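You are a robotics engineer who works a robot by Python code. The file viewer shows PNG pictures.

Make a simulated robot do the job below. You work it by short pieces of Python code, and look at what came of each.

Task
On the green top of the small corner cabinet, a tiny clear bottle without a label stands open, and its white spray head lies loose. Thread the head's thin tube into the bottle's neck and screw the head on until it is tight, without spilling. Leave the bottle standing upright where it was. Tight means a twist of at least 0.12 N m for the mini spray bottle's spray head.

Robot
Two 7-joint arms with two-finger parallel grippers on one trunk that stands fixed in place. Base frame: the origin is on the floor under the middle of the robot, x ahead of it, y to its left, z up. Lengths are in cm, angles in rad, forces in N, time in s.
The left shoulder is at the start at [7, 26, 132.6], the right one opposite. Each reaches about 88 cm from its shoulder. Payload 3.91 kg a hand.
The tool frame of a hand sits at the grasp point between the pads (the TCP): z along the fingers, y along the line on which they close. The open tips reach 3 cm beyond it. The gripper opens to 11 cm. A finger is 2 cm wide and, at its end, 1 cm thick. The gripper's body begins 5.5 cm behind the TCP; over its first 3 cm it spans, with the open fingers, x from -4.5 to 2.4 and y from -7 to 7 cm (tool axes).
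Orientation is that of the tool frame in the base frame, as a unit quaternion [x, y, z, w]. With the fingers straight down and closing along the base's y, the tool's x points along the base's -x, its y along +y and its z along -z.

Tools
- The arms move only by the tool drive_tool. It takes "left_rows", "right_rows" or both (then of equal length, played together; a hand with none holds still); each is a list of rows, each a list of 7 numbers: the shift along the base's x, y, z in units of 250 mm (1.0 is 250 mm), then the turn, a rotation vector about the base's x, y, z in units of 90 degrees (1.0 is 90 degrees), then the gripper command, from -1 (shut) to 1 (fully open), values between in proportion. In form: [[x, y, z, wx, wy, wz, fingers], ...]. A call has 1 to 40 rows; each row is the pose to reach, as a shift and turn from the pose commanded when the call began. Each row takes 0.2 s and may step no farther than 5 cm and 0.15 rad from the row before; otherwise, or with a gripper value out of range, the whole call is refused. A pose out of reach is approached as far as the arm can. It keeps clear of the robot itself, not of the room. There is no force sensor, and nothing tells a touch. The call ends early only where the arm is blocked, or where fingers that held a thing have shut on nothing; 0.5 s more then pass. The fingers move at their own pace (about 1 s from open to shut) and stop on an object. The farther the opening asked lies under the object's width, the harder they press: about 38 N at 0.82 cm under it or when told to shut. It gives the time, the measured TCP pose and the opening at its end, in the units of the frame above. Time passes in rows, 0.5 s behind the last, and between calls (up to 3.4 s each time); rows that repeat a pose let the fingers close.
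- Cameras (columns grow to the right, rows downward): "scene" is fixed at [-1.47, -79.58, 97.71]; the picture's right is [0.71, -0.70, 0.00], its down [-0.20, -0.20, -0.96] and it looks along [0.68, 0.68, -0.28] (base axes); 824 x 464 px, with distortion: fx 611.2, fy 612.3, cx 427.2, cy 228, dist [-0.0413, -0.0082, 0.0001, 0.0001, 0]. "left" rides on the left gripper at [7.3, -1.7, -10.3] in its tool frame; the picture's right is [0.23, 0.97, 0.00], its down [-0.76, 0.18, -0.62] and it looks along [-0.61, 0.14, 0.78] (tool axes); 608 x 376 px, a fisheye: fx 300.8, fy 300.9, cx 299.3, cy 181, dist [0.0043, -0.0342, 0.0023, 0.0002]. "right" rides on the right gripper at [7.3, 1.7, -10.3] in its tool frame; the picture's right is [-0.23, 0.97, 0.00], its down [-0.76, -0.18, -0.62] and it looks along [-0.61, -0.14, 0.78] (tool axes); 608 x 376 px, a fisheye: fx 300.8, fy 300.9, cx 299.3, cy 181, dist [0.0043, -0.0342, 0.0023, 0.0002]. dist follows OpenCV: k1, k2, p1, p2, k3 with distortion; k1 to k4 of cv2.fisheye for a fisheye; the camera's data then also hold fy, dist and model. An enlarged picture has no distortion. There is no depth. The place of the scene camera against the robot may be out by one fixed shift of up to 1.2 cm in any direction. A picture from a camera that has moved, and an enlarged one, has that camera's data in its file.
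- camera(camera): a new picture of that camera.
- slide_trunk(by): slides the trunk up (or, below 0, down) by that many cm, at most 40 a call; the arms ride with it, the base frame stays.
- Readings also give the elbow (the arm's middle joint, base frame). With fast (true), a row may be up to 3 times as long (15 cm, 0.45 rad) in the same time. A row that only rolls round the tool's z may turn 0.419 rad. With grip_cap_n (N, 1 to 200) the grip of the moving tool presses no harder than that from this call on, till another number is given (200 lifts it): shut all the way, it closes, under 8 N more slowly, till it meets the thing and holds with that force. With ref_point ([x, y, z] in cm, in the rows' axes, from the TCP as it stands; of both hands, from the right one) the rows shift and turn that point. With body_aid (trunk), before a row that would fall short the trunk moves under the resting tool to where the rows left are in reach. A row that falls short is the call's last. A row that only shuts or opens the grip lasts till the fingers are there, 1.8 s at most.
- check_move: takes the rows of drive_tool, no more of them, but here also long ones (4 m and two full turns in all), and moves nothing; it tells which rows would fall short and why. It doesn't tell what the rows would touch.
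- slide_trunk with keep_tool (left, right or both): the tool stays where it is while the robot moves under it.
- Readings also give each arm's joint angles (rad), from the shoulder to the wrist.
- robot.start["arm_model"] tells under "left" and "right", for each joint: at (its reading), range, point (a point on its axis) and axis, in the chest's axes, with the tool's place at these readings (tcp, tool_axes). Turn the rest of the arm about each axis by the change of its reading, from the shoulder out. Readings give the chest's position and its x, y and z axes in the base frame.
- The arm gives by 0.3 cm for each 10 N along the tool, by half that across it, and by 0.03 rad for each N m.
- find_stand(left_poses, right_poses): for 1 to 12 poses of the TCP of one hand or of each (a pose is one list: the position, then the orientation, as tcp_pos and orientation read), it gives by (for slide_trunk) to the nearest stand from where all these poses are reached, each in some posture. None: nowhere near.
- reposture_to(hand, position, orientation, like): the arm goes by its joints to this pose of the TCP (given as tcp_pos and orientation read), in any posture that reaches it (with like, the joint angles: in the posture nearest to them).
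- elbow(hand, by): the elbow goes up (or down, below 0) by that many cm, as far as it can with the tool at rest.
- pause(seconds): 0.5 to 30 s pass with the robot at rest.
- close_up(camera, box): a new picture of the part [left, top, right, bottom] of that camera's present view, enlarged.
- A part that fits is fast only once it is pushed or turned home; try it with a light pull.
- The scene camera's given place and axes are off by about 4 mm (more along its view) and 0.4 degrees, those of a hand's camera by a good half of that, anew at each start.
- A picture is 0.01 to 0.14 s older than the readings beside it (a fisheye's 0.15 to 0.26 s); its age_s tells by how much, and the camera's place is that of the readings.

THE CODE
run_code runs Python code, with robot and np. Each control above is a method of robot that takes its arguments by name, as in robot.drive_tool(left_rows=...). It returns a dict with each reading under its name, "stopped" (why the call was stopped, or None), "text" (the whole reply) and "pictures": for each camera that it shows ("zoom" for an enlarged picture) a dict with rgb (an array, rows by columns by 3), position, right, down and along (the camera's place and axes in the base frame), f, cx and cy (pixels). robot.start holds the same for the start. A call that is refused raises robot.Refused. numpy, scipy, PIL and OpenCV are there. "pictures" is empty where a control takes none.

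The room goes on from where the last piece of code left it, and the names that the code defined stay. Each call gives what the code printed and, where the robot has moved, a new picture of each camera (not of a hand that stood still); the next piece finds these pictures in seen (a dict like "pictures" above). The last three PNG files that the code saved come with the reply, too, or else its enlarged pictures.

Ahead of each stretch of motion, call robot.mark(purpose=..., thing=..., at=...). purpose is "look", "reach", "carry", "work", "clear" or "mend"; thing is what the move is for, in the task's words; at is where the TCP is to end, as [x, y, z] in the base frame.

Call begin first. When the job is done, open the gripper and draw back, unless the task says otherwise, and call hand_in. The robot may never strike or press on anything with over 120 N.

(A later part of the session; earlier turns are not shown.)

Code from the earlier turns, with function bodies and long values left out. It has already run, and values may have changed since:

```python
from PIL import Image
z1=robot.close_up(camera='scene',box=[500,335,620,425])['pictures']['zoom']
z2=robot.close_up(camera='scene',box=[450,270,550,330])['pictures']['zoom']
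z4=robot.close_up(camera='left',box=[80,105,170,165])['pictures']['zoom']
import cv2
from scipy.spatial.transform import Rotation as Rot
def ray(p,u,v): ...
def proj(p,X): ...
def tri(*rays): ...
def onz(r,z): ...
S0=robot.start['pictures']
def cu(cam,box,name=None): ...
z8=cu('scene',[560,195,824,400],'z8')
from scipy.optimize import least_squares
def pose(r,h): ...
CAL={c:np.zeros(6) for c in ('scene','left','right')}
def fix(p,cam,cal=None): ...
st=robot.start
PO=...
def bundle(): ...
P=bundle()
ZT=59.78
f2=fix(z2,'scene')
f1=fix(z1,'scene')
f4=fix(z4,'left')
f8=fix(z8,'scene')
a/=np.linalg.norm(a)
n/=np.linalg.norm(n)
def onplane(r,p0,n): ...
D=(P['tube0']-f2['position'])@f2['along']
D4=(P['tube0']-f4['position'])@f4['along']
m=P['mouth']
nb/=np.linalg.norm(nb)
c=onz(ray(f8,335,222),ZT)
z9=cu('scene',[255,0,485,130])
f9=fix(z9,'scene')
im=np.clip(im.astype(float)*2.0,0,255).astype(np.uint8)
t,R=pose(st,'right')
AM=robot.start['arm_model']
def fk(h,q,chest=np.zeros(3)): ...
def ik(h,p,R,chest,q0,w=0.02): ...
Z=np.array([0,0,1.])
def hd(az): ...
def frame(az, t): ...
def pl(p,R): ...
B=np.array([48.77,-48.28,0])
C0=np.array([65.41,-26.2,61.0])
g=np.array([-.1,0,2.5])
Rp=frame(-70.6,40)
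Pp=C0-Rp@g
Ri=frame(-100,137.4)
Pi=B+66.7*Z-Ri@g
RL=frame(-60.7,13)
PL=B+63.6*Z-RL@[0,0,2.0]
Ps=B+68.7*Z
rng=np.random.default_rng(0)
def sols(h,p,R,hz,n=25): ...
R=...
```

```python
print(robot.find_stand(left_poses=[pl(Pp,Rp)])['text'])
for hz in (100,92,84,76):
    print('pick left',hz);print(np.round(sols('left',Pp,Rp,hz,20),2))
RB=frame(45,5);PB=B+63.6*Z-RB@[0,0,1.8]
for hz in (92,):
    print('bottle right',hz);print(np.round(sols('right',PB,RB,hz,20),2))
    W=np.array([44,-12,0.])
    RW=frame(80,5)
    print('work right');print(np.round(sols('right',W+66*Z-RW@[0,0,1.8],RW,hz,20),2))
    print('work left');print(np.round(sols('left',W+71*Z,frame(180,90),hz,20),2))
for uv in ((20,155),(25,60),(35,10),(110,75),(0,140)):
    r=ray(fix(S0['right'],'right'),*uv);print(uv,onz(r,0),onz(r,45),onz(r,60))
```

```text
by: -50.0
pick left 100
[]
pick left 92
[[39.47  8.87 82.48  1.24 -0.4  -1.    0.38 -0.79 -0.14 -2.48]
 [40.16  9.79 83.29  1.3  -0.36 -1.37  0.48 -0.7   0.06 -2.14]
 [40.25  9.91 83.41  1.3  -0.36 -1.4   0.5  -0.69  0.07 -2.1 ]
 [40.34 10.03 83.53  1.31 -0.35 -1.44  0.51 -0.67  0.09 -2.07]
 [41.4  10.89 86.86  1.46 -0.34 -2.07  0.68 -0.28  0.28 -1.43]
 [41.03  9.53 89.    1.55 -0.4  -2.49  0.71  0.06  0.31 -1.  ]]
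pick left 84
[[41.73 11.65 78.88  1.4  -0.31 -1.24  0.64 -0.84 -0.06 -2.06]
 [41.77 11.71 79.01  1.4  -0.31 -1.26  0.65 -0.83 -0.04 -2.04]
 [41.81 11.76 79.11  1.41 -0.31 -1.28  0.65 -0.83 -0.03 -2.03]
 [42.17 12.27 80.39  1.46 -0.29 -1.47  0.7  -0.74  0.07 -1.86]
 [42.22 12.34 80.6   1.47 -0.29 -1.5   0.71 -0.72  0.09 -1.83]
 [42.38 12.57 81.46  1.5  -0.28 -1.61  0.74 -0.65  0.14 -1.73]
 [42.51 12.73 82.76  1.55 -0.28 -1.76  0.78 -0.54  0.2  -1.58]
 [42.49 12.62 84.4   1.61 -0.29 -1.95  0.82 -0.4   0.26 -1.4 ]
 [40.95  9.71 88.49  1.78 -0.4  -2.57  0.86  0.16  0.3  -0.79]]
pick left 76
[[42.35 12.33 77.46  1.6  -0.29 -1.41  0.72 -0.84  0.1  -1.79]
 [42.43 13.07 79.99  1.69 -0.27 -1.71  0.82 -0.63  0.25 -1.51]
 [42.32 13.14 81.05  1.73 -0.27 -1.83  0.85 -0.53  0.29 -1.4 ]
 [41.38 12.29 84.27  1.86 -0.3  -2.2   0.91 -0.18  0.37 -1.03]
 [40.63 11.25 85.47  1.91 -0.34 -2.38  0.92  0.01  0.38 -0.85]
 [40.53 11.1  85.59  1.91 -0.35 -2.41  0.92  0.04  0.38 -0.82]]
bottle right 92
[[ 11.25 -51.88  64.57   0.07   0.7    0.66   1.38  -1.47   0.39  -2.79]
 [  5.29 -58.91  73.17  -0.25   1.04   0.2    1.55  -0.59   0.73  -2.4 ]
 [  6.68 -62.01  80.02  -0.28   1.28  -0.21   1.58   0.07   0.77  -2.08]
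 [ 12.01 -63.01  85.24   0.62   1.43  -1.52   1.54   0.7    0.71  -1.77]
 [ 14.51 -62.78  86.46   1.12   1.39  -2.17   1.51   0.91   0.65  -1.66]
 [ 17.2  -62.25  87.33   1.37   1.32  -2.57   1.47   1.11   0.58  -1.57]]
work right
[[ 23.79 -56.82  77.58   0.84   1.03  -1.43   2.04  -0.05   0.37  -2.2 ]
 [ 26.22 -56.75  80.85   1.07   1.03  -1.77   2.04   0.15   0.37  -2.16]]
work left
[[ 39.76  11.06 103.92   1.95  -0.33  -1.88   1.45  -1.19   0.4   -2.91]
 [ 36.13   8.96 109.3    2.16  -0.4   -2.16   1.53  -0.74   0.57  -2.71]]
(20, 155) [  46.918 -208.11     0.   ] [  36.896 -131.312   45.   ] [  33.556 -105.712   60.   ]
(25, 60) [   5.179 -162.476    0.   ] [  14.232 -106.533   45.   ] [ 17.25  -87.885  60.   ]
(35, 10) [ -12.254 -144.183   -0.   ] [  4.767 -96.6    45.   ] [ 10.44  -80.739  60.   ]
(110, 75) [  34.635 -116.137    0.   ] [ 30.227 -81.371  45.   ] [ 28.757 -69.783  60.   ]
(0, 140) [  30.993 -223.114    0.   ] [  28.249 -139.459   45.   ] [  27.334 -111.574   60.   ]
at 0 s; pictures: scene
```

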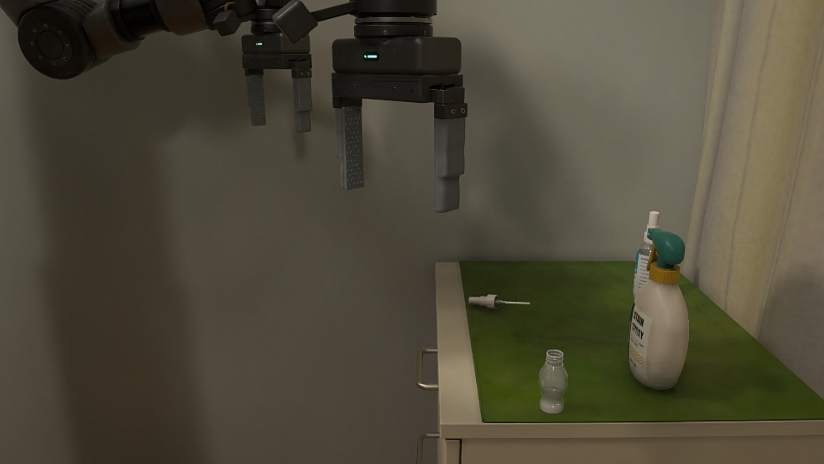

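```python
def family(h,p,R,hz,n=40,free7=True):
    lo,hi=np.array(AM[h]['range']).T;out=[];sv=AM[h]['range'][6]
    if free7: AM[h]['range'][6]=[-7,7]
    for i in range(n):
        q,e=ik(h,p,R,np.array([0,0,hz]),rng.uniform(lo,hi))
        q[6]=(q[6]+np.pi)%(2*np.pi)-np.pi
        if e<.05: out.append(np.concatenate([fk(h,q,np.array([0,0,hz]))[2][3],q]))
    AM[h]['range'][6]=sv
    out=np.array(sorted(out,key=lambda o:o[2]));return np.round(out[::max(1,len(out)//8)],2)
for W in ([44,-3,69],[40,0,62],[46,-10,69]):
    print(W,'vertical');print(family('left',np.array(W,float),frame(120,90),88))
    print('ins');print(family('left',np.array(W,float),frame(120,137.4),88,20))
```

```text
[44, -3, 69] vertical
[[ 43.43  20.7   97.17   1.82  -0.06  -1.63   1.71  -1.47   0.24   2.3 ]
 [ 43.43  20.7   97.17   1.82  -0.06  -1.63   1.71  -1.47   0.24   2.3 ]
 [ 43.43  20.7   97.17   1.82  -0.06  -1.63   1.71  -1.47   0.24   2.3 ]
 [ 43.31  20.69  97.62   1.84  -0.06  -1.64   1.72  -1.44   0.25   2.31]
 [ 42.14  20.32 101.11   1.95  -0.07  -1.79   1.75  -1.26   0.33   2.35]
 [ 41.64  20.06 102.28   1.98  -0.08  -1.84   1.75  -1.19   0.35   2.37]
 [ 40.23  19.18 104.99   2.07  -0.11  -1.97   1.78  -1.03   0.4    2.42]
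 [ 34.79  14.49 111.11   2.32  -0.25  -2.33   1.82  -0.5    0.51   2.59]
 [ 30.55   9.79 112.93   2.46  -0.4   -2.57   1.83  -0.11   0.54   2.72]]
ins
[[ 43.3   35.37  82.08   1.39   0.33  -1.31   2.27  -1.23  -0.6    2.25]
 [ 43.52  35.94  85.1    1.48   0.34  -1.44   2.27  -1.1   -0.6    2.25]
 [ 43.58  36.11  87.27   1.55   0.35  -1.53   2.27  -1.01  -0.6    2.26]
 [ 43.58  36.12  87.6    1.56   0.35  -1.54   2.27  -0.99  -0.6    2.26]
 [ 42.5   33.61  99.06   1.91   0.27  -2.03   2.28  -0.49  -0.59   2.28]
 [ 42.02  32.48 101.1    1.97   0.24  -2.13   2.28  -0.39  -0.59   2.28]
 [ 38.31  23.6  109.3    2.24  -0.02  -2.57   2.28   0.15  -0.58   2.3 ]]
[40, 0, 62] vertical
[[ 44.69  22.89  91.01   1.66  -0.    -1.65   1.93  -1.47   0.05   2.45]
 [ 44.69  22.89  91.01   1.66  -0.    -1.65   1.93  -1.47   0.05   2.45]
 [ 44.69  22.89  91.01   1.66  -0.    -1.65   1.93  -1.47   0.05   2.45]
 [ 44.69  22.89  91.01   1.66  -0.    -1.65   1.93  -1.47   0.05   2.45]
 [ 44.67  22.87  91.22   1.66  -0.    -1.66   1.93  -1.46   0.06   2.45]
 [ 44.65  22.85  91.49   1.67  -0.    -1.67   1.93  -1.44   0.06   2.46]
 [ 44.56  22.78  92.25   1.69  -0.01  -1.7    1.93  -1.41   0.07   2.46]
 [ 44.32  22.55  93.9    1.74  -0.01  -1.76   1.94  -1.33   0.09   2.47]
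 [ 43.    21.13  98.92   1.9   -0.05  -1.95   1.96  -1.08   0.15   2.52]
 [ 41.33  19.22 102.65   2.02  -0.11  -2.11   1.98  -0.87   0.2    2.56]
 [ 41.3   19.18 102.71   2.02  -0.11  -2.11   1.98  -0.87   0.2    2.56]]
ins
[[40.53 38.67 75.5   1.2   0.42 -1.4   2.38 -1.13 -0.8   2.11]
 [41.95 39.01 80.89  1.38  0.43 -1.65  2.37 -0.87 -0.81  2.09]
 [41.97 39.01 80.99  1.38  0.43 -1.65  2.37 -0.87 -0.81  2.09]
 [42.95 38.07 86.27  1.55  0.4  -1.9   2.37 -0.61 -0.81  2.07]
 [43.59 33.63 94.57  1.8   0.26 -2.3   2.37 -0.17 -0.82  2.03]]
[46, -10, 69] vertical
[[ 41.63  13.39  96.94   1.83  -0.26  -1.66   1.37  -1.47   0.28   2.16]
 [ 41.63  13.39  96.94   1.83  -0.26  -1.66   1.37  -1.47   0.28   2.16]
 [ 41.63  13.39  96.94   1.83  -0.26  -1.66   1.37  -1.47   0.28   2.16]
 [ 41.63  13.39  96.94   1.83  -0.26  -1.66   1.37  -1.47   0.28   2.16]
 [ 41.63  13.39  96.94   1.83  -0.26  -1.66   1.37  -1.47   0.28   2.16]
 [ 41.63  13.39  96.94   1.83  -0.26  -1.66   1.37  -1.47   0.28   2.16]
 [ 41.18  13.33  98.48   1.88  -0.26  -1.74   1.4   -1.38   0.34   2.19]
 [ 40.64  13.18  99.94   1.93  -0.27  -1.81   1.42  -1.29   0.39   2.22]
 [ 39.91  12.89 101.55   1.99  -0.28  -1.89   1.45  -1.18   0.45   2.27]
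 [ 39.76  12.83 101.85   2.    -0.28  -1.91   1.45  -1.16   0.46   2.28]
 [ 39.65  12.78 102.05   2.01  -0.28  -1.92   1.45  -1.15   0.47   2.29]
 [ 39.53  12.72 102.28   2.01  -0.28  -1.93   1.46  -1.13   0.48   2.29]
 [ 38.56  12.22 103.88   2.07  -0.3   -2.01   1.48  -1.01   0.53   2.35]]
ins
[[ 23.06   9.77  57.7    0.42  -0.39  -0.66   2.08   0.64  -1.9   -0.84]
 [ 31.96  16.47  61.06   0.7   -0.19  -1.02   2.04   1.34  -1.98  -1.  ]
 [ 33.6   17.44  62.34   0.76  -0.16  -1.09   2.03   1.47  -2.    -1.02]
 [ 42.85  26.44  75.56   1.2    0.08  -1.06   2.03  -1.47  -0.69   2.12]
 [ 42.85  26.44  75.56   1.2    0.08  -1.06   2.03  -1.47  -0.69   2.12]
 [ 44.64  29.26  84.48   1.47   0.17  -1.43   2.05  -1.09  -0.61   2.19]
 [ 44.79  29.43  87.74   1.56   0.17  -1.55   2.06  -0.96  -0.58   2.22]
 [ 43.71  27.47  97.5    1.85   0.11  -1.93   2.08  -0.58  -0.53   2.32]
 [ 43.43  27.    98.57   1.88   0.1   -1.98   2.08  -0.53  -0.53   2.33]
 [ 39.25  20.24 107.12   2.16  -0.1   -2.37   2.09  -0.09  -0.5    2.46]]
at 0 s; pictures: none, as the robot has not moved
```

```python
def gw(w): return float(np.clip(w/11*2-1,-1,1))
def rows_from(p0,R0,poses,ws):
    ws=np.broadcast_to(ws,(len(poses),))
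    return [list(map(float,(p-p0)/25))+list(map(float,Rot.from_matrix(R@R0.T).as_rotvec()/(np.pi/2)))+[gw(w)] for (p,R),w in zip(poses,ws)]
def ease(n):
    v=np.minimum(np.minimum(np.arange(1,n+1),np.arange(n,0,-1)),3).astype(float);return np.cumsum(v)/v.sum()
def line(p0,R0,p1,R1,n):
    rv=Rot.from_matrix(R1@R0.T).as_rotvec()
    return [(p0+s*(p1-p0),Rot.from_rotvec(s*rv).as_matrix()@R0) for s in ease(n)]
def steps(p0,R0,poses):
    ps=[(p0,R0)]+poses
    return max(np.linalg.norm(b[0]-a[0]) for a,b in zip(ps,ps[1:])),max(Rot.from_matrix(b[1]@a[1].T).magnitude() for a,b in zip(ps,ps[1:]))
def follow(h,q,poses,hz,every=3):
    ch=np.array([0,0,hz]);q=np.array(q)
    for i,(p,R) in enumerate(poses):
        q,e=ik(h,p,R,ch,q,w=.1)
        if i%every==0 or i==len(poses)-1: print(i,np.round(p,1),np.round(q,2),np.round(fk(h,q,ch)[2][3]),round(e,2))
    return q
pL,RL0=pose(st,'left');pR,RR0=pose(st,'right')
qL=np.array(st['left_joint angles']);qR=np.array(st['right_joint angles'])
RB=frame(45,5)
L1=line(pL,RL0,np.array([57,-12.,90]),Rp,20);R1=line(pR,RR0,np.array([39,-54.,88]),frame(45,15),20)
print(steps(pL,RL0,L1),steps(pR,RR0,R1))
follow('left',qL,L1,132.6);follow('right',qR,R1,132.6)
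print(robot.check_move(left_rows=rows_from(pL,RL0,L1,11),right_rows=rows_from(pR,RR0,R1,11)))
print(family('left',*L1[-1],132.6,20));print(family('right',*R1[-1],132.6,20))
```

```text
(np.float64(0.8537529711822217), 0.11330645773852652) (np.float64(0.7715902689963632), 0.1402854347753964)
0 [45.9 -1.8 89.8] [ 0.43 -0.16 -0.82  1.54  0.56 -2.    0.33] [ 24.  18. 100.] 0.0
3 [47.6 -3.4 89.8] [ 0.43 -0.26 -0.66  1.44  0.66 -1.96  0.38] [ 24.  15. 101.] 0.0
6 [49.4 -5.1 89.9] [ 0.44 -0.37 -0.46  1.33  0.76 -1.89  0.44] [ 24.  11. 102.] 0.0
9 [51.3 -6.8 89.9] [ 0.56 -0.4  -0.46  1.15  1.47 -1.95  0.08] [ 28.  10. 105.] 1.66
12 [53.2 -8.5 89.9] [ 0.53 -0.4  -0.39  1.26  1.47 -1.97  0.34] [ 27.  10. 104.] 4.9
15 [ 55.1 -10.3  90. ] [ 0.5  -0.4  -0.35  1.38  1.47 -1.97  0.63] [ 26.  10. 104.] 8.56
18 [ 56.8 -11.8  90. ] [ 0.47 -0.4  -0.37  1.49  1.47 -1.94  0.94] [ 25.  10. 103.] 12.0
19 [ 57. -12.  90.] [ 0.47 -0.4  -0.37  1.5   1.47 -1.93  0.98] [ 25.  10. 103.] 12.42
0 [ 32.4 -42.1  88.2] [ 0.7   1.2  -1.19  2.07 -1.29 -0.43  2.35] [ 18. -60. 121.] 0.0
3 [ 33.4 -43.9  88.1] [ 0.65  1.28 -1.13  1.89 -1.13 -0.1   2.36] [ 16. -61. 123.] 0.0
6 [ 34.5 -45.9  88.1] [ 0.58  1.32 -1.09  1.67 -1.    0.26  2.46] [ 15. -62. 123.] 0.0
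9 [ 35.7 -47.9  88.1] [ 0.46  1.32 -1.04  1.46 -0.86  0.6   2.65] [ 14. -62. 122.] 0.0
12 [ 36.8 -49.9  88.1] [ 0.25  1.29 -0.89  1.3  -0.68  0.86  2.94] [ 12. -62. 121.] 0.0
15 [ 37.9 -52.   88. ] [-0.04  1.1  -0.31  1.11 -0.95  0.9   3.  ] [  9. -59. 115.] 0.0
18 [ 38.9 -53.8  88. ] [-0.08  0.9   0.16  0.92 -1.28  0.74  3.  ] [  8. -56. 109.] 0.0
19 [ 39. -54.  88.] [-0.07  0.87  0.23  0.89 -1.33  0.7   3.  ] [  8. -55. 109.] 0.0
{'stopped': None, 'text': "left hand would fall short: row 3, 4, 5, 6, 7, 8, 9, 10, 11, 12, 13, 14, 15, 16, 17, 18, 19, 20 (row 3: the arm would meet the robot's body; short by 1.2 cm and 0.157 rad; another posture of the arm reaches the last pose; with body_aid the robot looks for a place from which the rows are in reach)", 'left hand would fall short': "row 3, 4, 5, 6, 7, 8, 9, 10, 11, 12, 13, 14, 15, 16, 17, 18, 19, 20 (row 3: the arm would meet the robot's body; short by 1.2 cm and 0.157 rad; another posture of the arm reaches the last pose; with body_aid the robot looks for a place from which the rows are in reach)", 'pictures': {}}
[[ 24.89  11.46 102.47   0.45  -0.4    0.07   1.13  -0.88  -1.04   2.83]
 [ 24.89  11.46 102.47   0.45  -0.4    0.07   1.13  -0.88  -1.04   2.83]
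 [ 24.89  11.46 102.47   0.45  -0.4    0.07   1.13  -0.88  -1.04   2.83]
 [ 35.82  25.94 107.92   0.83   0.07  -1.12   1.17  -0.69  -0.32  -2.39]
 [ 36.02  26.07 108.15   0.84   0.07  -1.14   1.18  -0.68  -0.31  -2.37]
 [ 36.27  26.22 108.45   0.85   0.08  -1.16   1.18  -0.67  -0.3   -2.35]
 [ 37.95  26.99 110.66   0.94   0.1   -1.35   1.2   -0.57  -0.23  -2.21]
 [ 38.36  27.11 111.25   0.96   0.11  -1.4    1.2   -0.54  -0.21  -2.18]
 [ 40.52  27.18 114.85   1.09   0.11  -1.68   1.22  -0.38  -0.13  -1.97]
 [ 40.72  27.12 115.24   1.11   0.11  -1.71   1.23  -0.36  -0.13  -1.95]
 [ 41.81  26.55 117.5    1.19   0.09  -1.88   1.24  -0.25  -0.1   -1.82]
 [ 42.41  25.96 118.97   1.24   0.07  -1.99   1.24  -0.18  -0.08  -1.73]
 [ 42.97  25.09 120.56   1.29   0.04  -2.11   1.24  -0.09  -0.08  -1.64]]
[[  8.42 -55.25 108.46  -0.07   0.86   0.24   0.88  -1.34   0.69   2.99]
 [  8.14 -55.4  108.63  -0.08   0.87   0.22   0.9   -1.31   0.71   3.02]
 [  7.41 -55.84 109.16  -0.11   0.9    0.16   0.96  -1.21   0.77   3.09]
 [  5.02 -58.33 112.82  -0.25   1.04  -0.13   1.17  -0.56   0.94  -2.73]
 [  5.   -58.89 113.76  -0.27   1.07  -0.23   1.19  -0.38   0.96  -2.61]
 [  5.04 -59.03 114.01  -0.27   1.08  -0.26   1.2   -0.33   0.97  -2.57]
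 [  5.58 -59.7  115.2   -0.24   1.13  -0.43   1.21  -0.06   0.98  -2.39]
 [ 13.33 -59.34 115.62   0.39   1.15  -1.78   0.96   1.21   0.77  -1.52]
 [  6.25 -60.05 115.85   2.94   1.98   2.57   1.21   0.13   0.98  -2.27]
 [ 11.07 -60.1  116.44   0.22   1.2   -1.43   1.07   0.92   0.87  -1.73]
 [  7.72 -60.37 116.51  -0.08   1.2   -0.85   1.19   0.43   0.96  -2.07]
 [  9.42 -60.36 116.68   0.07   1.21  -1.15   1.14   0.7    0.92  -1.89]]
at 0 s; pictures: scene
```

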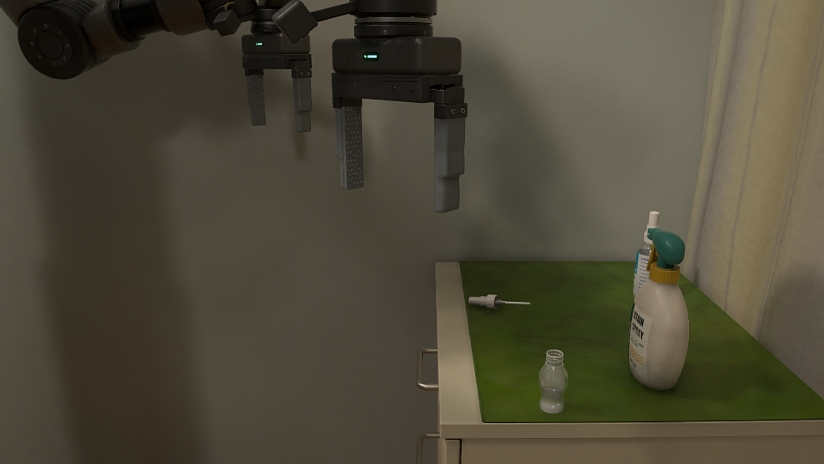

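```python
for c,uvs in (('left',((270,84),(350,40),(440,2))),('right',((428,95),(470,45),(505,2)))):
    for uv in uvs:
        X=onz(ray(fix(S0[c],c),*uv),0);print(c,X,X[0]+X[1])
def summ(h,p,R,hz,n=14):
    try: f=family(h,p,R,hz,n)
    except Exception as e: return 'none'
    f=f[f[:,8]>-1.5] if len(f) else f
    if not len(f): return 'none'
    return 'x+y %.0f..%.0f'%((f[:,0]+f[:,1]).min(),(f[:,0]+f[:,1]).max()),f[0].tolist(),f[-1].tolist()
for W in ([46,-13,68],[42,-15,68]):
    W=np.array(W,float)
    R=frame(120,90);print(W,'vert',summ('left',W-R@g,R,88))
    for az in (120,150,180):
        R=frame(az,137.4);print(az,summ('left',W+3*Z-R@g,R,88))
```

```text
left [75.807 -5.403  0.   ] 70.40367981501039
left [53.905 17.191  0.   ] 71.09618554723056
left [30.067 42.988  0.   ] 73.05471260447067
right [72.701 -1.991  0.   ] 70.7094910029987
right [54.59  16.269  0.   ] 70.85824377383709
right [37.532 33.908  0.   ] 71.43967834357522
[ 46. -13.  68.] vert ('x+y 47..49', [38.79, 10.12, 101.24, 1.99, -0.35, -1.85, 1.31, -1.26, 0.49, 2.21], [37.39, 9.66, 103.75, 2.08, -0.37, -1.99, 1.36, -1.06, 0.59, 2.31])
120 ('x+y 69..72', [44.27, 24.99, 80.96, 1.35, 0.05, -1.12, 2.04, -1.47, -0.62, 2.27], [44.74, 27.48, 91.62, 1.66, 0.12, -1.53, 2.07, -1.02, -0.53, 2.35])
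150 ('x+y 56..56', [41.62, 14.64, 98.53, 1.87, -0.22, -1.66, 2.04, -1.47, -0.62, -2.92], [41.62, 14.64, 98.53, 1.87, -0.22, -1.66, 2.04, -1.47, -0.62, -2.92])
180 none
[ 42. -15.  68.] vert ('x+y 46..48', [39.24, 8.82, 98.18, 1.88, -0.39, -1.63, 1.32, -1.47, 0.32, 2.24], [37.08, 8.54, 103.11, 2.06, -0.4, -1.87, 1.41, -1.14, 0.52, 2.39])
120 ('x+y 44..68', [44.52, 21.89, 84.16, 1.44, -0.03, -1.24, 2.12, -1.47, -0.65, 2.49], [31.77, 12.45, 113.33, 2.43, -0.31, -2.38, 2.15, 0.0, -0.52, 2.74])
150 ('x+y 49..49', [38.69, 9.92, 101.26, 1.98, -0.36, -1.69, 2.08, -1.47, -0.57, -2.72], [38.69, 9.92, 101.26, 1.98, -0.36, -1.69, 2.08, -1.47, -0.57, -2.72])
180 none
at 0 s; pictures: none, as the robot has not moved
```

```python
def fam2(h,p,R,hz,q0):
    ch=np.array([0,0,hz]);lo,hi=np.array(AM[h]['range']).T;out=[];q=np.array(q0,float)
    for q3 in np.arange(-.3,-2.6,-.15):
        def res(x):
            t,Rq,_=fk(h,np.insert(x,2,q3),ch);return np.concatenate([t-p,30*Rot.from_matrix(Rq@R.T).as_rotvec()])
        s=least_squares(res,np.delete(q,2),method='lm',max_nfev=200);q=np.insert(s.x,2,q3)
        if s.cost<1e-3 and np.all(q[:6]>lo[:6]) and np.all(q[:6]<hi[:6]): out.append(np.concatenate([fk(h,q,ch)[2][3],q]))
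    if not out: return print('   none')
    f=np.round(out,2);print('   x+y %.0f..%.0f'%((f[:,0]+f[:,1]).min(),(f[:,0]+f[:,1]).max()),f[0],'\n             ',f[-1])
ql=[1.0,-.2,-.3,1.3,-1.4,0,1.5];qr=[0,1,-.3,1.6,0,.7,1]
hz=88
for W,az in (([51,-25,72],115),([51,-25,79],115),([52,-25,72],105),([52,-25,79],105)):
    R=frame(az,137.4);print('L ins',W,az);fam2('left',np.array(W,float)-R@g,R,hz,ql)
for W in ([46,-10,66],[45,-12,66],[45,-12,69]):
    R=frame(115,90);print('L vert',W);fam2('left',np.array(W,float)-R@g,R,hz,ql)
gb=np.array([0,0,1.8])
for W,az in (([48.8,-48.3,63.6],225),([48.8,-48.3,63.6],215),([51,-25,69],215),([51,-25,69],230),([45,-12,63],230),([45,-12,63],250)):
    R=frame(az,180);print('R',W,az);fam2('right',np.array(W,float)-R@gb,R,hz,qr)
```

```text
L ins [51, -25, 72] 115
   x+y 44..62 [41.47 13.85 77.85  1.23 -0.26 -0.9   1.45 -1.37 -0.72  1.66] 
              [ 34.65   9.59 108.11   2.27  -0.39  -2.4    1.61   0.02  -0.12   2.64]
L ins [51, -25, 79] 115
   x+y 41..61 [42.71 13.59 85.01  1.43 -0.27 -0.9   1.41 -1.43 -0.59  1.81] 
              [ 31.13  10.12 112.58   2.43  -0.38  -2.4    1.6    0.08   0.01   2.74]
L ins [52, -25, 72] 105
   x+y 49..63 [40.95 13.29 76.84  1.19 -0.29 -0.75  1.31 -1.41 -0.64  1.35] 
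              [ 37.3   12.05 106.06   2.17  -0.32  -2.4    1.52   0.1    0.04   2.41]
L ins [52, -25, 79] 105
   x+y 42..62 [42.36 13.05 83.44  1.38 -0.29 -0.75  1.28 -1.46 -0.53  1.49] 
              [ 32.19   9.91 111.35   2.39  -0.39  -2.55   1.5    0.34   0.13   2.63]
L vert [46, -10, 66]
   x+y 46..54 [40.89 13.29 99.34  1.91 -0.26 -1.8   1.42 -1.3   0.37  2.13] 
              [ 35.55  10.09 107.24   2.22  -0.37  -2.25   1.55  -0.63   0.62   2.44]
L vert [45, -12, 66]
   x+y 47..51 [40.11 11.38 99.34  1.92 -0.32 -1.8   1.38 -1.3   0.39  2.15] 
              [ 36.79   9.81 104.98   2.13  -0.37  -2.1    1.48  -0.86   0.58   2.36]
L vert [45, -12, 69]
   x+y 46..51 [ 39.15  11.47 101.91   2.    -0.31  -1.8    1.38  -1.28   0.47   2.16] 
              [ 35.5   10.03 107.27   2.21  -0.37  -2.1    1.48  -0.83   0.65   2.37]
R [48.8, -48.3, 63.6] 225
   x+y -56..-47 [  7.26 -62.78  78.63  -0.29   1.36  -0.3    1.62   0.36   0.78   1.24] 
              [ 15.72 -62.74  84.25   1.44   1.37  -2.55   1.52   1.12   0.61   1.59]
R [48.8, -48.3, 63.6] 215
   x+y -56..-50 [  6.64 -63.14  80.21  -0.43   1.4   -0.3    1.74   0.55   0.53   1.26] 
              [ 13.37 -63.27  84.75   1.46   1.44  -2.55   1.7    1.03   0.42   1.44]
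R [51, -25, 69] 215
   x+y -47..-33 [  9.86 -56.21  65.21  -0.     0.95  -0.3    2.29  -0.08  -0.23   0.91] 
              [ 25.69 -58.82  84.39   1.51   1.09  -2.55   2.28   1.06  -0.24   0.93]
R [51, -25, 69] 230
   x+y -47..-36 [ 11.77 -57.91  68.02   0.09   1.03  -0.3    2.14  -0.24   0.13   1.01] 
              [ 23.93 -59.93  86.55   1.64   1.16  -2.55   2.12   0.81   0.1    1.16]
R [45, -12, 63] 230
   x+y -40..-17 [  8.06 -46.11  55.83  -0.06   0.58  -0.3    2.27  -0.42  -0.17   0.66] 
              [ 33.49 -50.97  77.29   1.28   0.77  -2.55   2.26   1.2   -0.18   0.72]
R [45, -12, 63] 250
   x+y -37..-20 [ 14.08 -48.75  58.46   0.14   0.67  -0.3    2.09  -0.7    0.21   0.77] 
              [ 33.21 -52.79  82.08   1.44   0.83  -2.55   2.08   0.88   0.19   1.04]
at 0 s; pictures: none, as the robot has not moved
```

```python
hz=92.6
for W,az in (([53,-30,73],115),([53,-30,80],115)):
    R=frame(az,137.4);print('L ins',W,az);fam2('left',np.array(W,float)-R@g,R,hz,ql)
Ppre=Pp+np.array([-.4,1.2,5.5])
print('pre');fam2('left',Ppre,Rp,hz,[1.2,-.3,-.3,.6,-.8,0,-2.5])
print('pick');fam2('left',Pp,Rp,hz,[1.2,-.3,-.3,.6,-.8,0,-2.5])
ch=np.array([0,0,132.6])
q1,e=ik('left',Ppre+40*Z,Rp,ch,np.array([1.4,-.3,-1.5,.75,-.7,.1,-1.8]));print(q1,e)
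for s in np.linspace(0,1,9):
    t,R,pts=fk('left',qL+s*(q1-qL),ch);print(np.round(t,1),np.round(pts[3],1),np.round(pts[5],1),np.round(t+R@[9,-2,-11.5],1))
RB=frame(230,170)
R1=line(pR,RR0,np.array([41,-50.,86]),RB,17);print(steps(pR,RR0,R1))
follow('right',qR,R1,132.6)
print(robot.check_move(right_rows=rows_from(pR,RR0,R1,7))['text'])
```

```text
L ins [53, -30, 73] 115
   x+y 50..56 [39.32 10.18 80.63  1.16 -0.37 -0.9   1.19 -1.14 -0.77  1.33] 
              [ 39.77  10.09 103.13   1.93  -0.36  -2.1    1.35  -0.34  -0.09   2.33]
L ins [53, -30, 80] 115
   x+y 48..55 [40.84  9.71 87.35  1.36 -0.38 -0.9   1.16 -1.25 -0.66  1.53] 
              [ 37.43  10.21 108.83   2.11  -0.36  -2.1    1.36  -0.32   0.04   2.45]
pre
   x+y 50..57 [38.98 10.53 79.32  1.1  -0.39 -0.45  0.65 -0.92 -0.67 -2.74] 
              [41.59 10.74 95.59  1.73 -0.37 -2.55  0.9   0.14  0.25 -0.86]
pick
   x+y 48..52 [39.56  8.88 83.39  1.26 -0.39 -1.2   0.4  -0.75 -0.01 -2.31] 
              [41.07  9.82 88.66  1.52 -0.39 -2.4   0.69 -0.01  0.31 -1.1 ]
[ 1.413 -0.239 -1.524  0.784 -0.674  0.055 -1.838] 3.7109637505497237e-06
[45.7 -1.7 89.8] [24.5 18.  99.9] [ 45.7  -1.6 108.8] [ 36.7  -3.7 101.3]
[53.2 -4.8 92.5] [ 28.1  17.5 102.3] [ 47.   -5.2 110.5] [ 41.   -2.6 100.6]
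[59.2 -9.1 96.3] [ 31.4  16.9 105. ] [ 48.2  -8.2 111.8] [ 47.4  -2.1 101.6]
[ 63.2 -14.1 100.3] [ 34.3  16.4 108.1] [ 49.3 -10.5 112.7] [ 54.3  -3.3 104.7]
[ 65.2 -19.  103.5] [ 36.9  15.9 111.5] [ 50.7 -11.9 113.5] [ 60.2  -6.3 109.1]
[ 65.7 -22.9 105.6] [ 39.   15.4 115.2] [ 52.4 -12.5 114.4] [ 64.2 -10.7 113.8]
[ 65.3 -25.  106.6] [ 40.6  14.9 119. ] [ 54.6 -12.3 115.7] [ 65.9 -15.2 117.6]
[ 64.8 -25.1 107.2] [ 41.8  14.5 123. ] [ 57.  -11.2 117.6] [ 66.  -18.5 120.3]
[ 64.4 -23.3 108.2] [ 42.6  14.1 127.1] [ 59.6  -9.5 120.4] [ 65.3 -19.7 122.5]
(np.float64(0.8082186172894978), 0.10701054687799133)
0 [ 32.5 -42.   88.1] [ 0.69  1.21 -1.19  2.1  -1.26 -0.48  2.3 ] [ 18. -60. 121.] 0.0
3 [ 34.  -43.5  87.7] [ 0.51  1.38 -1.19  2.08 -0.72 -0.45  1.82] [ 13. -63. 124.] 0.0
6 [ 35.8 -45.1  87.3] [ 0.35  1.46 -1.26  1.98 -0.18 -0.21  1.41] [ 10. -63. 126.] 0.0
9 [ 37.5 -46.7  86.9] [ 0.25  1.43 -1.3   1.77  0.17  0.16  1.19] [ 10. -63. 125.] 0.0
12 [ 39.3 -48.4  86.4] [ 0.19  1.31 -1.28  1.48  0.42  0.57  1.13] [ 10. -62. 120.] 0.0
15 [ 40.8 -49.8  86. ] [ 0.14  1.11 -1.14  1.1   0.6   0.99  1.17] [ 11. -59. 114.] 0.0
16 [ 41. -50.  86.] [ 0.14  1.08 -1.11  1.04  0.61  1.05  1.17] [ 11. -58. 113.] 0.0
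every row is in reach
at 0 s; pictures: scene
```

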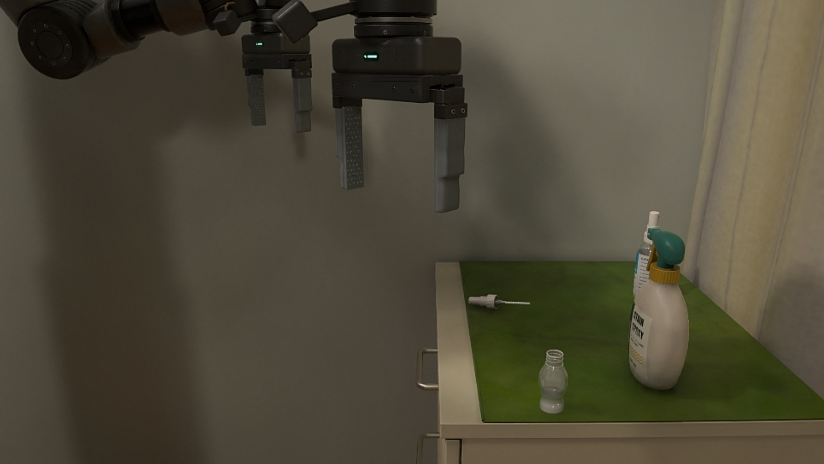

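```python
CMD={'left':(pL,RL0),'right':(pR,RR0)}
def show(r):
    global last
    last=r
    print('t',r['time'],'stopped',r['stopped'],'chest',r['chest position'])
    for h in ('left','right'): print(h,r[h+'_tcp_pos'],r[h+'_orientation'],'w',r[h+'_width'],'q',r[h+'_joint angles'],'elb',r[h+'_elbow'])
    ex=[l for l in r['text'].split('\n') if not l.startswith(('time','left_','right_','chest','trunk travel'))]
    if ex: print(ex)
def drive(left=None,right=None,wl=None,wr=None,check=False,**kw):
    a={}
    if left is not None: a['left_rows']=rows_from(*CMD['left'],left,wl)
    if right is not None: a['right_rows']=rows_from(*CMD['right'],right,wr)
    if check:
        t=robot.check_move(**a)['text'];print(t);return t.startswith('every row')
    r=robot.drive_tool(**a,**kw)
    if left is not None: CMD['left']=left[-1]
    if right is not None: CMD['right']=right[-1]
    show(r)
    for h in ('left','right'):
        p,R=pose(r,h);print(h,'err',p-CMD[h][0],Rot.from_matrix(R@CMD[h][1].T).as_rotvec())
    return r
tgt=np.array([41.5,-53.,86])
R1=line(pR,RR0,tgt,RB,14);print(steps(pR,RR0,R1))
if drive(right=R1,wr=6.5,check=True):
    robot.mark(purpose='reach',thing='tiny clear bottle',at=tgt.tolist())
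    r=drive(right=R1,wr=6.5)
    robot.mark(purpose='reach',thing='white spray head',at=(Ppre+40*Z).tolist())
    r=robot.reposture_to(hand='left',position=(Ppre+40*Z).tolist(),orientation=Rot.from_matrix(Rp).as_quat().tolist(),like=q1.tolist())
    CMD['left']=(Ppre+40*Z,Rp);show(r)
```

```text
(np.float64(1.2188732843627947), 0.13376318359748923)
every row is in reach
t 3.2 stopped None chest [0.09, -0.15, 132.39]
left [45.7, -1.64, 89.76] [0.0, 1.0, -0.001, 0.001] w 11.02 q [0.435, -0.152, -0.834, 1.548, 0.545, -2.009, 0.321] elb [24.32, 17.77, 99.69]
right [41.55, -52.88, 86.03] [-0.324, 0.694, 0.272, 0.583] w 6.46 q [0.145, 1.04, -1.038, 0.897, 0.569, 1.175, 1.197] elb [11.33, -57.41, 111.71]
["right joints allow a turn about the tool's z of: [3.316, -4.887]"]
left err [ 0.03 -0.02 -0.02] [-0.     0.002 -0.   ]
right err [0.05 0.12 0.03] [ 0.001 -0.001  0.001]
t 6.2 stopped None chest [0.06, -0.15, 132.4]
left [64.46, -23.35, 108.27] [0.739, -0.524, 0.346, 0.244] w 11.02 q [1.421, -0.237, -1.545, 0.792, -0.661, 0.063, -1.819] elb [42.63, 14.02, 127.16]
right [41.56, -52.86, 86.04] [-0.324, 0.694, 0.272, 0.583] w 6.46 q [0.145, 1.04, -1.038, 0.899, 0.569, 1.169, 1.197] elb [11.67, -57.18, 111.7]
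at 6 s; pictures: scene, right, left
```

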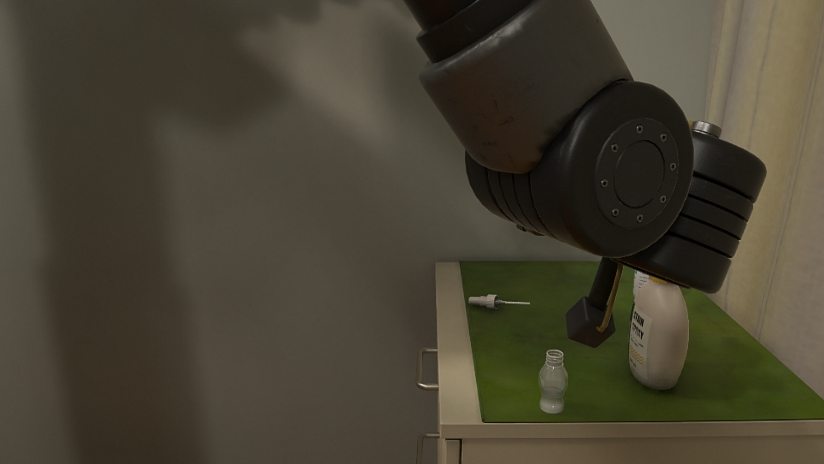

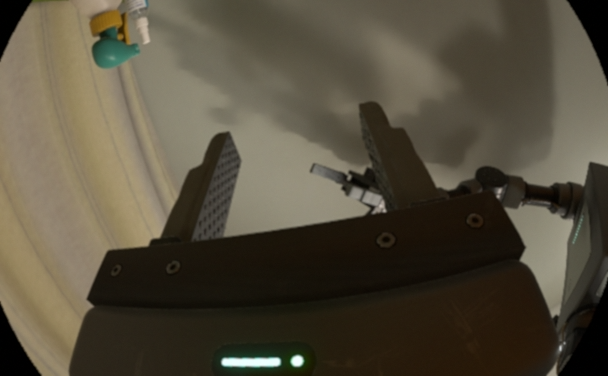

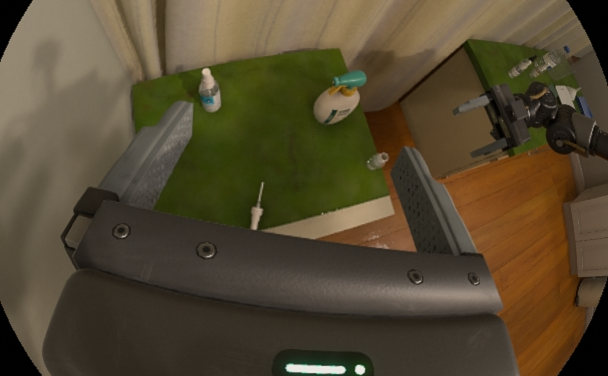

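```python
S1=dict(seen)
def around(cam,X,half,pic=None,name=None):
    p=fix(pic or seen[cam],cam);u,v=proj(p,X)
    hy=half*(0.56 if cam=='scene' else 1)
    H,W=p['rgb'].shape[:2]
    return cu(cam,[max(0,u-half),max(0,v-hy),min(W,u+half),min(H,v+hy)],name)
y1=around('left',P['tube0'],32);y2=around('left',[47,-47.5,63],32);y3=cu('left',[440,20,608,190])
Image.fromarray(np.hstack([z['rgb'] for z in (y1,y2,y3)])).save('a.png')
for n_,z in (('tip',y1),('tube0',y1),('mouth',y2),('bead0',y2)): print(n_,proj(fix(z,'left'),P[n_]))
for uv in ((468,40),(510,155),(445,178),(400,100)):
    r_=ray(fix(S1['left'],'left'),*uv);print(uv,onz(r_,0),onz(r_,60),onz(r_,72))
```

```text
tip [333.332 158.5  ]
tube0 [308.364 298.538]
mouth [311.381 218.941]
bead0 [356.932 510.348]
(468, 40) [   3.23  -192.705    0.   ] [  33.993 -106.823   60.   ] [ 40.146 -89.646  72.   ]
(510, 155) [ -47.483 -129.292    0.   ] [  8.479 -74.919  60.   ] [ 19.672 -64.045  72.   ]
(445, 178) [ -5.27  -88.374   0.   ] [ 29.717 -54.333  60.   ] [ 36.714 -47.525  72.   ]
(400, 100) [  32.783 -112.506    0.   ] [ 48.861 -66.474  60.   ] [ 52.077 -57.268  72.   ]
at 6 s; pictures: a.png
```

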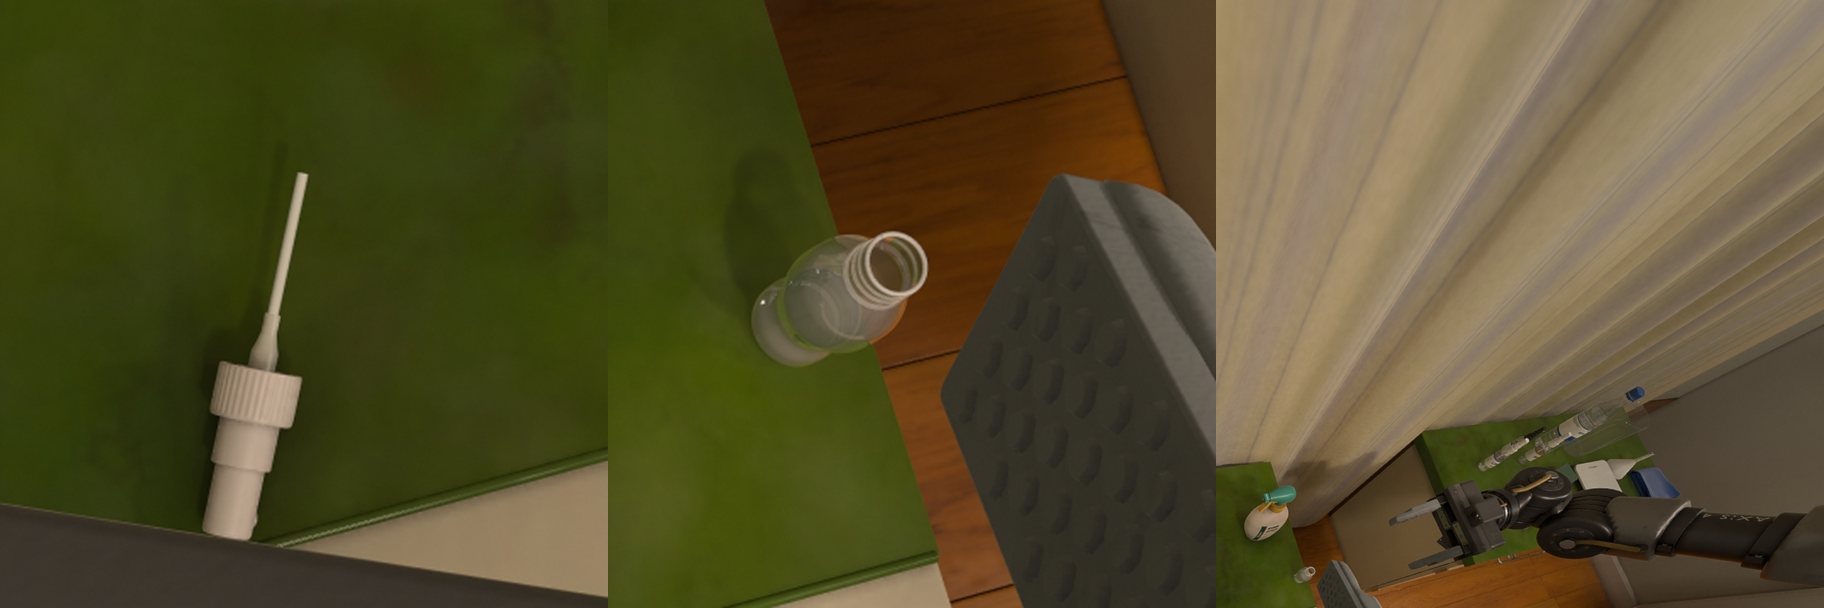

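```python
PO['tip'].append(('left',y1,303,174));PO['tube0'].append(('left',y1,273,315));PO['mouth'].append(('left',y2,287,263));PO['bead0'].append(('left',y2,329,556))
for n_,z in (('tip',y1),('tube0',y1),('mouth',y2),('bead0',y2)): print(n_,proj(z,P[n_]),z['f'])
print({a:b for a,b in y1.items() if a!='rgb'});print({a:b for a,b in S1['left'].items() if a!='rgb'})
for rd,pic in ((st,S0['left']),(last,y1)):
    t,R=pose(rd,'left');print(R.T@(pic['position']-t),R.T@pic['right'],R.T@pic['along'])
P=bundle()
```

```text
tip [326.754 143.676] 2268.1
tube0 [301.709 284.508] 2268.1
mouth [309.084 203.02 ] 2268.1
bead0 [353.855 496.621] 2268.1
{'position': array([ 65.1 , -19.63, 120.35]), 'right': array([-0.871, -0.46 ,  0.173]), 'down': array([-0.487,  0.853, -0.186]), 'along': array([-0.062, -0.246, -0.967]), 'f': 2268.1, 'cx': 576.9, 'cy': 164.0, 'age_s': 0.262}
{'position': array([ 65.1 , -19.63, 120.35]), 'right': array([-0.871, -0.46 ,  0.173]), 'down': array([-0.487,  0.853, -0.186]), 'along': array([-0.062, -0.246, -0.967]), 'f': 300.8, 'cx': 299.3, 'cy': 181.0, 'fy': 300.9, 'dist': array([ 0.004, -0.034,  0.002,  0.   ]), 'model': 'fisheye', 'age_s': 0.262}
[  7.149  -1.75  -10.225] [ 0.228  0.974 -0.003] [-0.604  0.144  0.784]
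[  7.149  -1.862 -10.276] [ 0.227  0.974 -0.002] [-0.606  0.142  0.783]
scene right 0.063; scene right 0.089; scene right 0.046; scene left 0.018; scene left 0.028; scene left 0.11; right right 0.014; right right 0.009; right right 0.022; right right 0.018; left left 0.022; left left 0.022; left left 0.029; left left 0.022; mouth scene 0.098; mouth right 0.053; mouth left 0.119; mouth left 0.322; tip scene 0.098; tip left 0.076; tip left 0.268; tube0 scene 0.112; tube0 left 0.104; tube0 left 0.28; bead0 scene 0.072; bead0 right 0.122; bead0 left 0.173; bead0 left 0.402; corner0 scene 0.057; corner0 right 0.02; corner0 left 0.17; corner1 scene 0.045; corner1 left 0.123; bead1 scene 0.058; bead1 left 0.162; 
 {'scene': array([ 0.199,  0.888, -0.593,  0.   , -0.003,  0.007]), 'left': array([ 0.01 , -0.448,  0.072,  0.007,  0.004, -0.002]), 'right': array([-0.146, -0.232,  0.228,  0.006,  0.014,  0.002])} [3.357 0.971 0.024] 123.26548333062411
mouth [ 48.835 -47.997  66.009] [0.053 0.078 0.11 ]
tip [ 67.561 -31.517  61.114] [0.057 0.066 0.121]
tube0 [ 66.363 -27.981  60.618] [0.055 0.061 0.121]
bead0 [ 41.898 -44.084  59.28 ] [0.056 0.073 0.122]
corner0 [ 38.68  -41.098  59.026] [0.061 0.071 0.122]
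corner1 [75.174 -4.333 58.97 ] [0.093 0.059 0.128]
bead1 [78.43  -7.5   59.182] [0.098 0.058 0.128]
at 6 s; pictures: none, as the robot has not moved
```

```python
r=robot.camera(camera='left');print(r['text']);p=r['pictures']['left']
print({a:b for a,b in p.items() if a!='rgb'})
g1=cv2.cvtColor(p['rgb'],cv2.COLOR_RGB2GRAY)[:200,190:390].astype(np.float32);g0=cv2.cvtColor(S1['left']['rgb'],cv2.COLOR_RGB2GRAY)[:200,190:390].astype(np.float32)
print(cv2.phaseCorrelate(g0,g1))
extra={n_:PO[n_].pop() for n_ in ('tip','tube0','mouth','bead0')}
P=bundle()
def res(x):
    cal={'left':CAL['left']+x};out=[]
    for n_,(c,p,u,v) in extra.items():
        o,d=ray(fix(p,c,cal),u,v);out+=list(np.cross(P[n_]-o,d)/.05)
    return np.array(out+list(x[:3]/.2)+list(x[3:]/.02))
s=least_squares(res,np.zeros(6));print(s.x,s.cost)
M=np.stack([y1['right'],y1['down'],y1['along']],1);print(M@s.x[:3],M@s.x[3:],Rp.T@M@s.x[3:])
t0,R0,_=fk('left',q1,ch);t1,R1_,_=fk('left',q1+.005*(qL-q1),ch);print(Rot.from_matrix(R1_@R0.T).as_rotvec())
```

```text
taken
{'position': array([ 65.1 , -19.63, 120.35]), 'right': array([-0.871, -0.46 ,  0.173]), 'down': array([-0.487,  0.853, -0.186]), 'along': array([-0.062, -0.246, -0.967]), 'f': 300.8, 'cx': 299.3, 'cy': 181.0, 'fy': 300.9, 'dist': array([ 0.004, -0.034,  0.002,  0.   ]), 'model': 'fisheye', 'age_s': 0.262}
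((0.014425966287163305, 0.014631357196122963), 0.9867595090866089)
scene right 0.025; scene right 0.034; scene right 0.052; scene left 0.026; scene left 0.032; scene left 0.072; right right 0.009; right right 0.009; right right 0.015; right right 0.013; left left 0.004; left left 0.005; left left 0.001; left left 0.004; mouth scene 0.023; mouth right 0.031; mouth left 0.026; tip scene 0.01; tip left 0.023; tube0 scene 0.02; tube0 left 0.046; bead0 scene 0.021; bead0 right 0.038; bead0 left 0.047; corner0 scene 0.022; corner0 right 0.011; corner0 left 0.034; corner1 scene 0.011; corner1 left 0.011; bead1 scene 0.017; bead1 left 0.046; 
 {'scene': array([ 0.193,  0.737, -0.71 ,  0.004, -0.002,  0.001]), 'left': array([ 0.143, -0.297, -0.33 ,  0.002, -0.005, -0.   ]), 'right': array([ 0.034, -0.076, -0.133,  0.001,  0.004, -0.   ])} [3.017 0.98  0.061] 10.45073213884955
mouth [ 48.766 -48.277  66.601] [0.111 0.096 0.16 ]
tip [ 67.351 -31.703  61.835] [0.157 0.092 0.173]
tube0 [ 66.12  -28.207  61.351] [0.15  0.086 0.171]
bead0 [ 41.844 -44.429  59.898] [0.093 0.09  0.179]
corner0 [ 38.624 -41.335  59.59 ] [0.084 0.084 0.174]
corner1 [75.18  -4.572 59.606] [0.208 0.105 0.179]
bead1 [78.393 -7.759 59.867] [0.224 0.101 0.183]
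[ 0.17   0.034  0.205  0.011  0.01  -0.029] 3.7119540211791575
[-0.177 -0.1   -0.176] [-0.013  0.011  0.029] [ 0.013  0.009 -0.029]
[-0.007  0.005  0.013]
at 6 s; pictures: none, as the robot has not moved
```

```python
robot.mark(purpose='reach',thing='white spray head',at=Ppre.tolist())
r=robot.slide_trunk(by=-40,keep_tool='right');show(r)
CMD['left']=(Ppre,Rp)
```

```text
t 12.9 stopped None chest [0.02, -0.08, 92.56]
left [64.33, -23.25, 68.33] [0.74, -0.523, 0.346, 0.245] w 11.02 q [1.421, -0.236, -1.539, 0.794, -0.663, 0.061, -1.819] elb [42.64, 14.37, 87.09]
right [41.55, -52.9, 86.07] [-0.324, 0.695, 0.271, 0.582] w 6.46 q [0.255, 1.979, -1.035, 1.801, 0.801, 0.822, 1.721] elb [5.07, -61.96, 104.96]
at 13 s; pictures: scene, left
```

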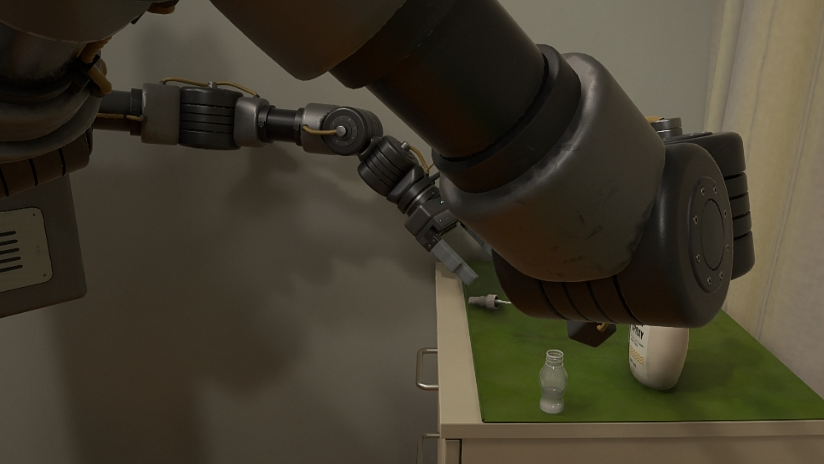

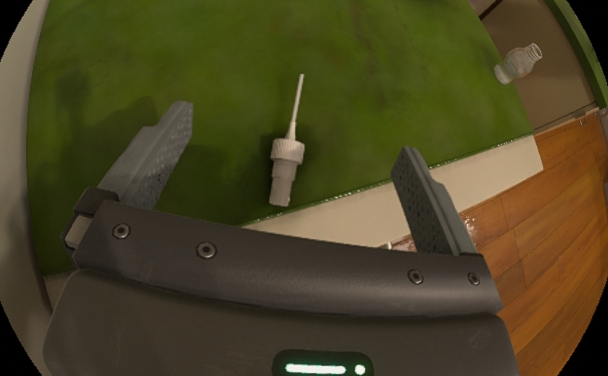

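```python
rd2=last
y1=cu('left',[215,62,370,217]);y2=cu('left',[485,30,560,180]);y3=cu('scene',[420,245,530,315],'b')
Image.fromarray(np.hstack([z['rgb'] for z in (y1,y2)])).save('a.png')
for n_,z in (('tip',y1),('tube0',y1),('mouth',y2),('bead0',y2),('corner0',y2)): print(n_,proj(fix(z,'left'),P[n_]))
print('collar',proj(fix(y1,'left'),C0),y1['f'])
t,R=pose(last,'left')
for sx in (1,-1):
    for sy in (1,-1): print(sx,sy,proj(fix(y3,'scene'),t+R@[sx*.98,sy*5.57,3.02]))
```

```text
tip [343.046  77.647]
tube0 [310.259 264.16 ]
mouth [350.615 157.499]
bead0 [252.326 463.139]
corner0 [294.507 574.996]
collar [290.626 374.913] 1089.6
1 1 [434.731 198.516]
1 -1 [604.254  51.769]
-1 1 [379.013 255.05 ]
-1 -1 [552.448 104.089]
at 13 s; pictures: b.png, a.png
```

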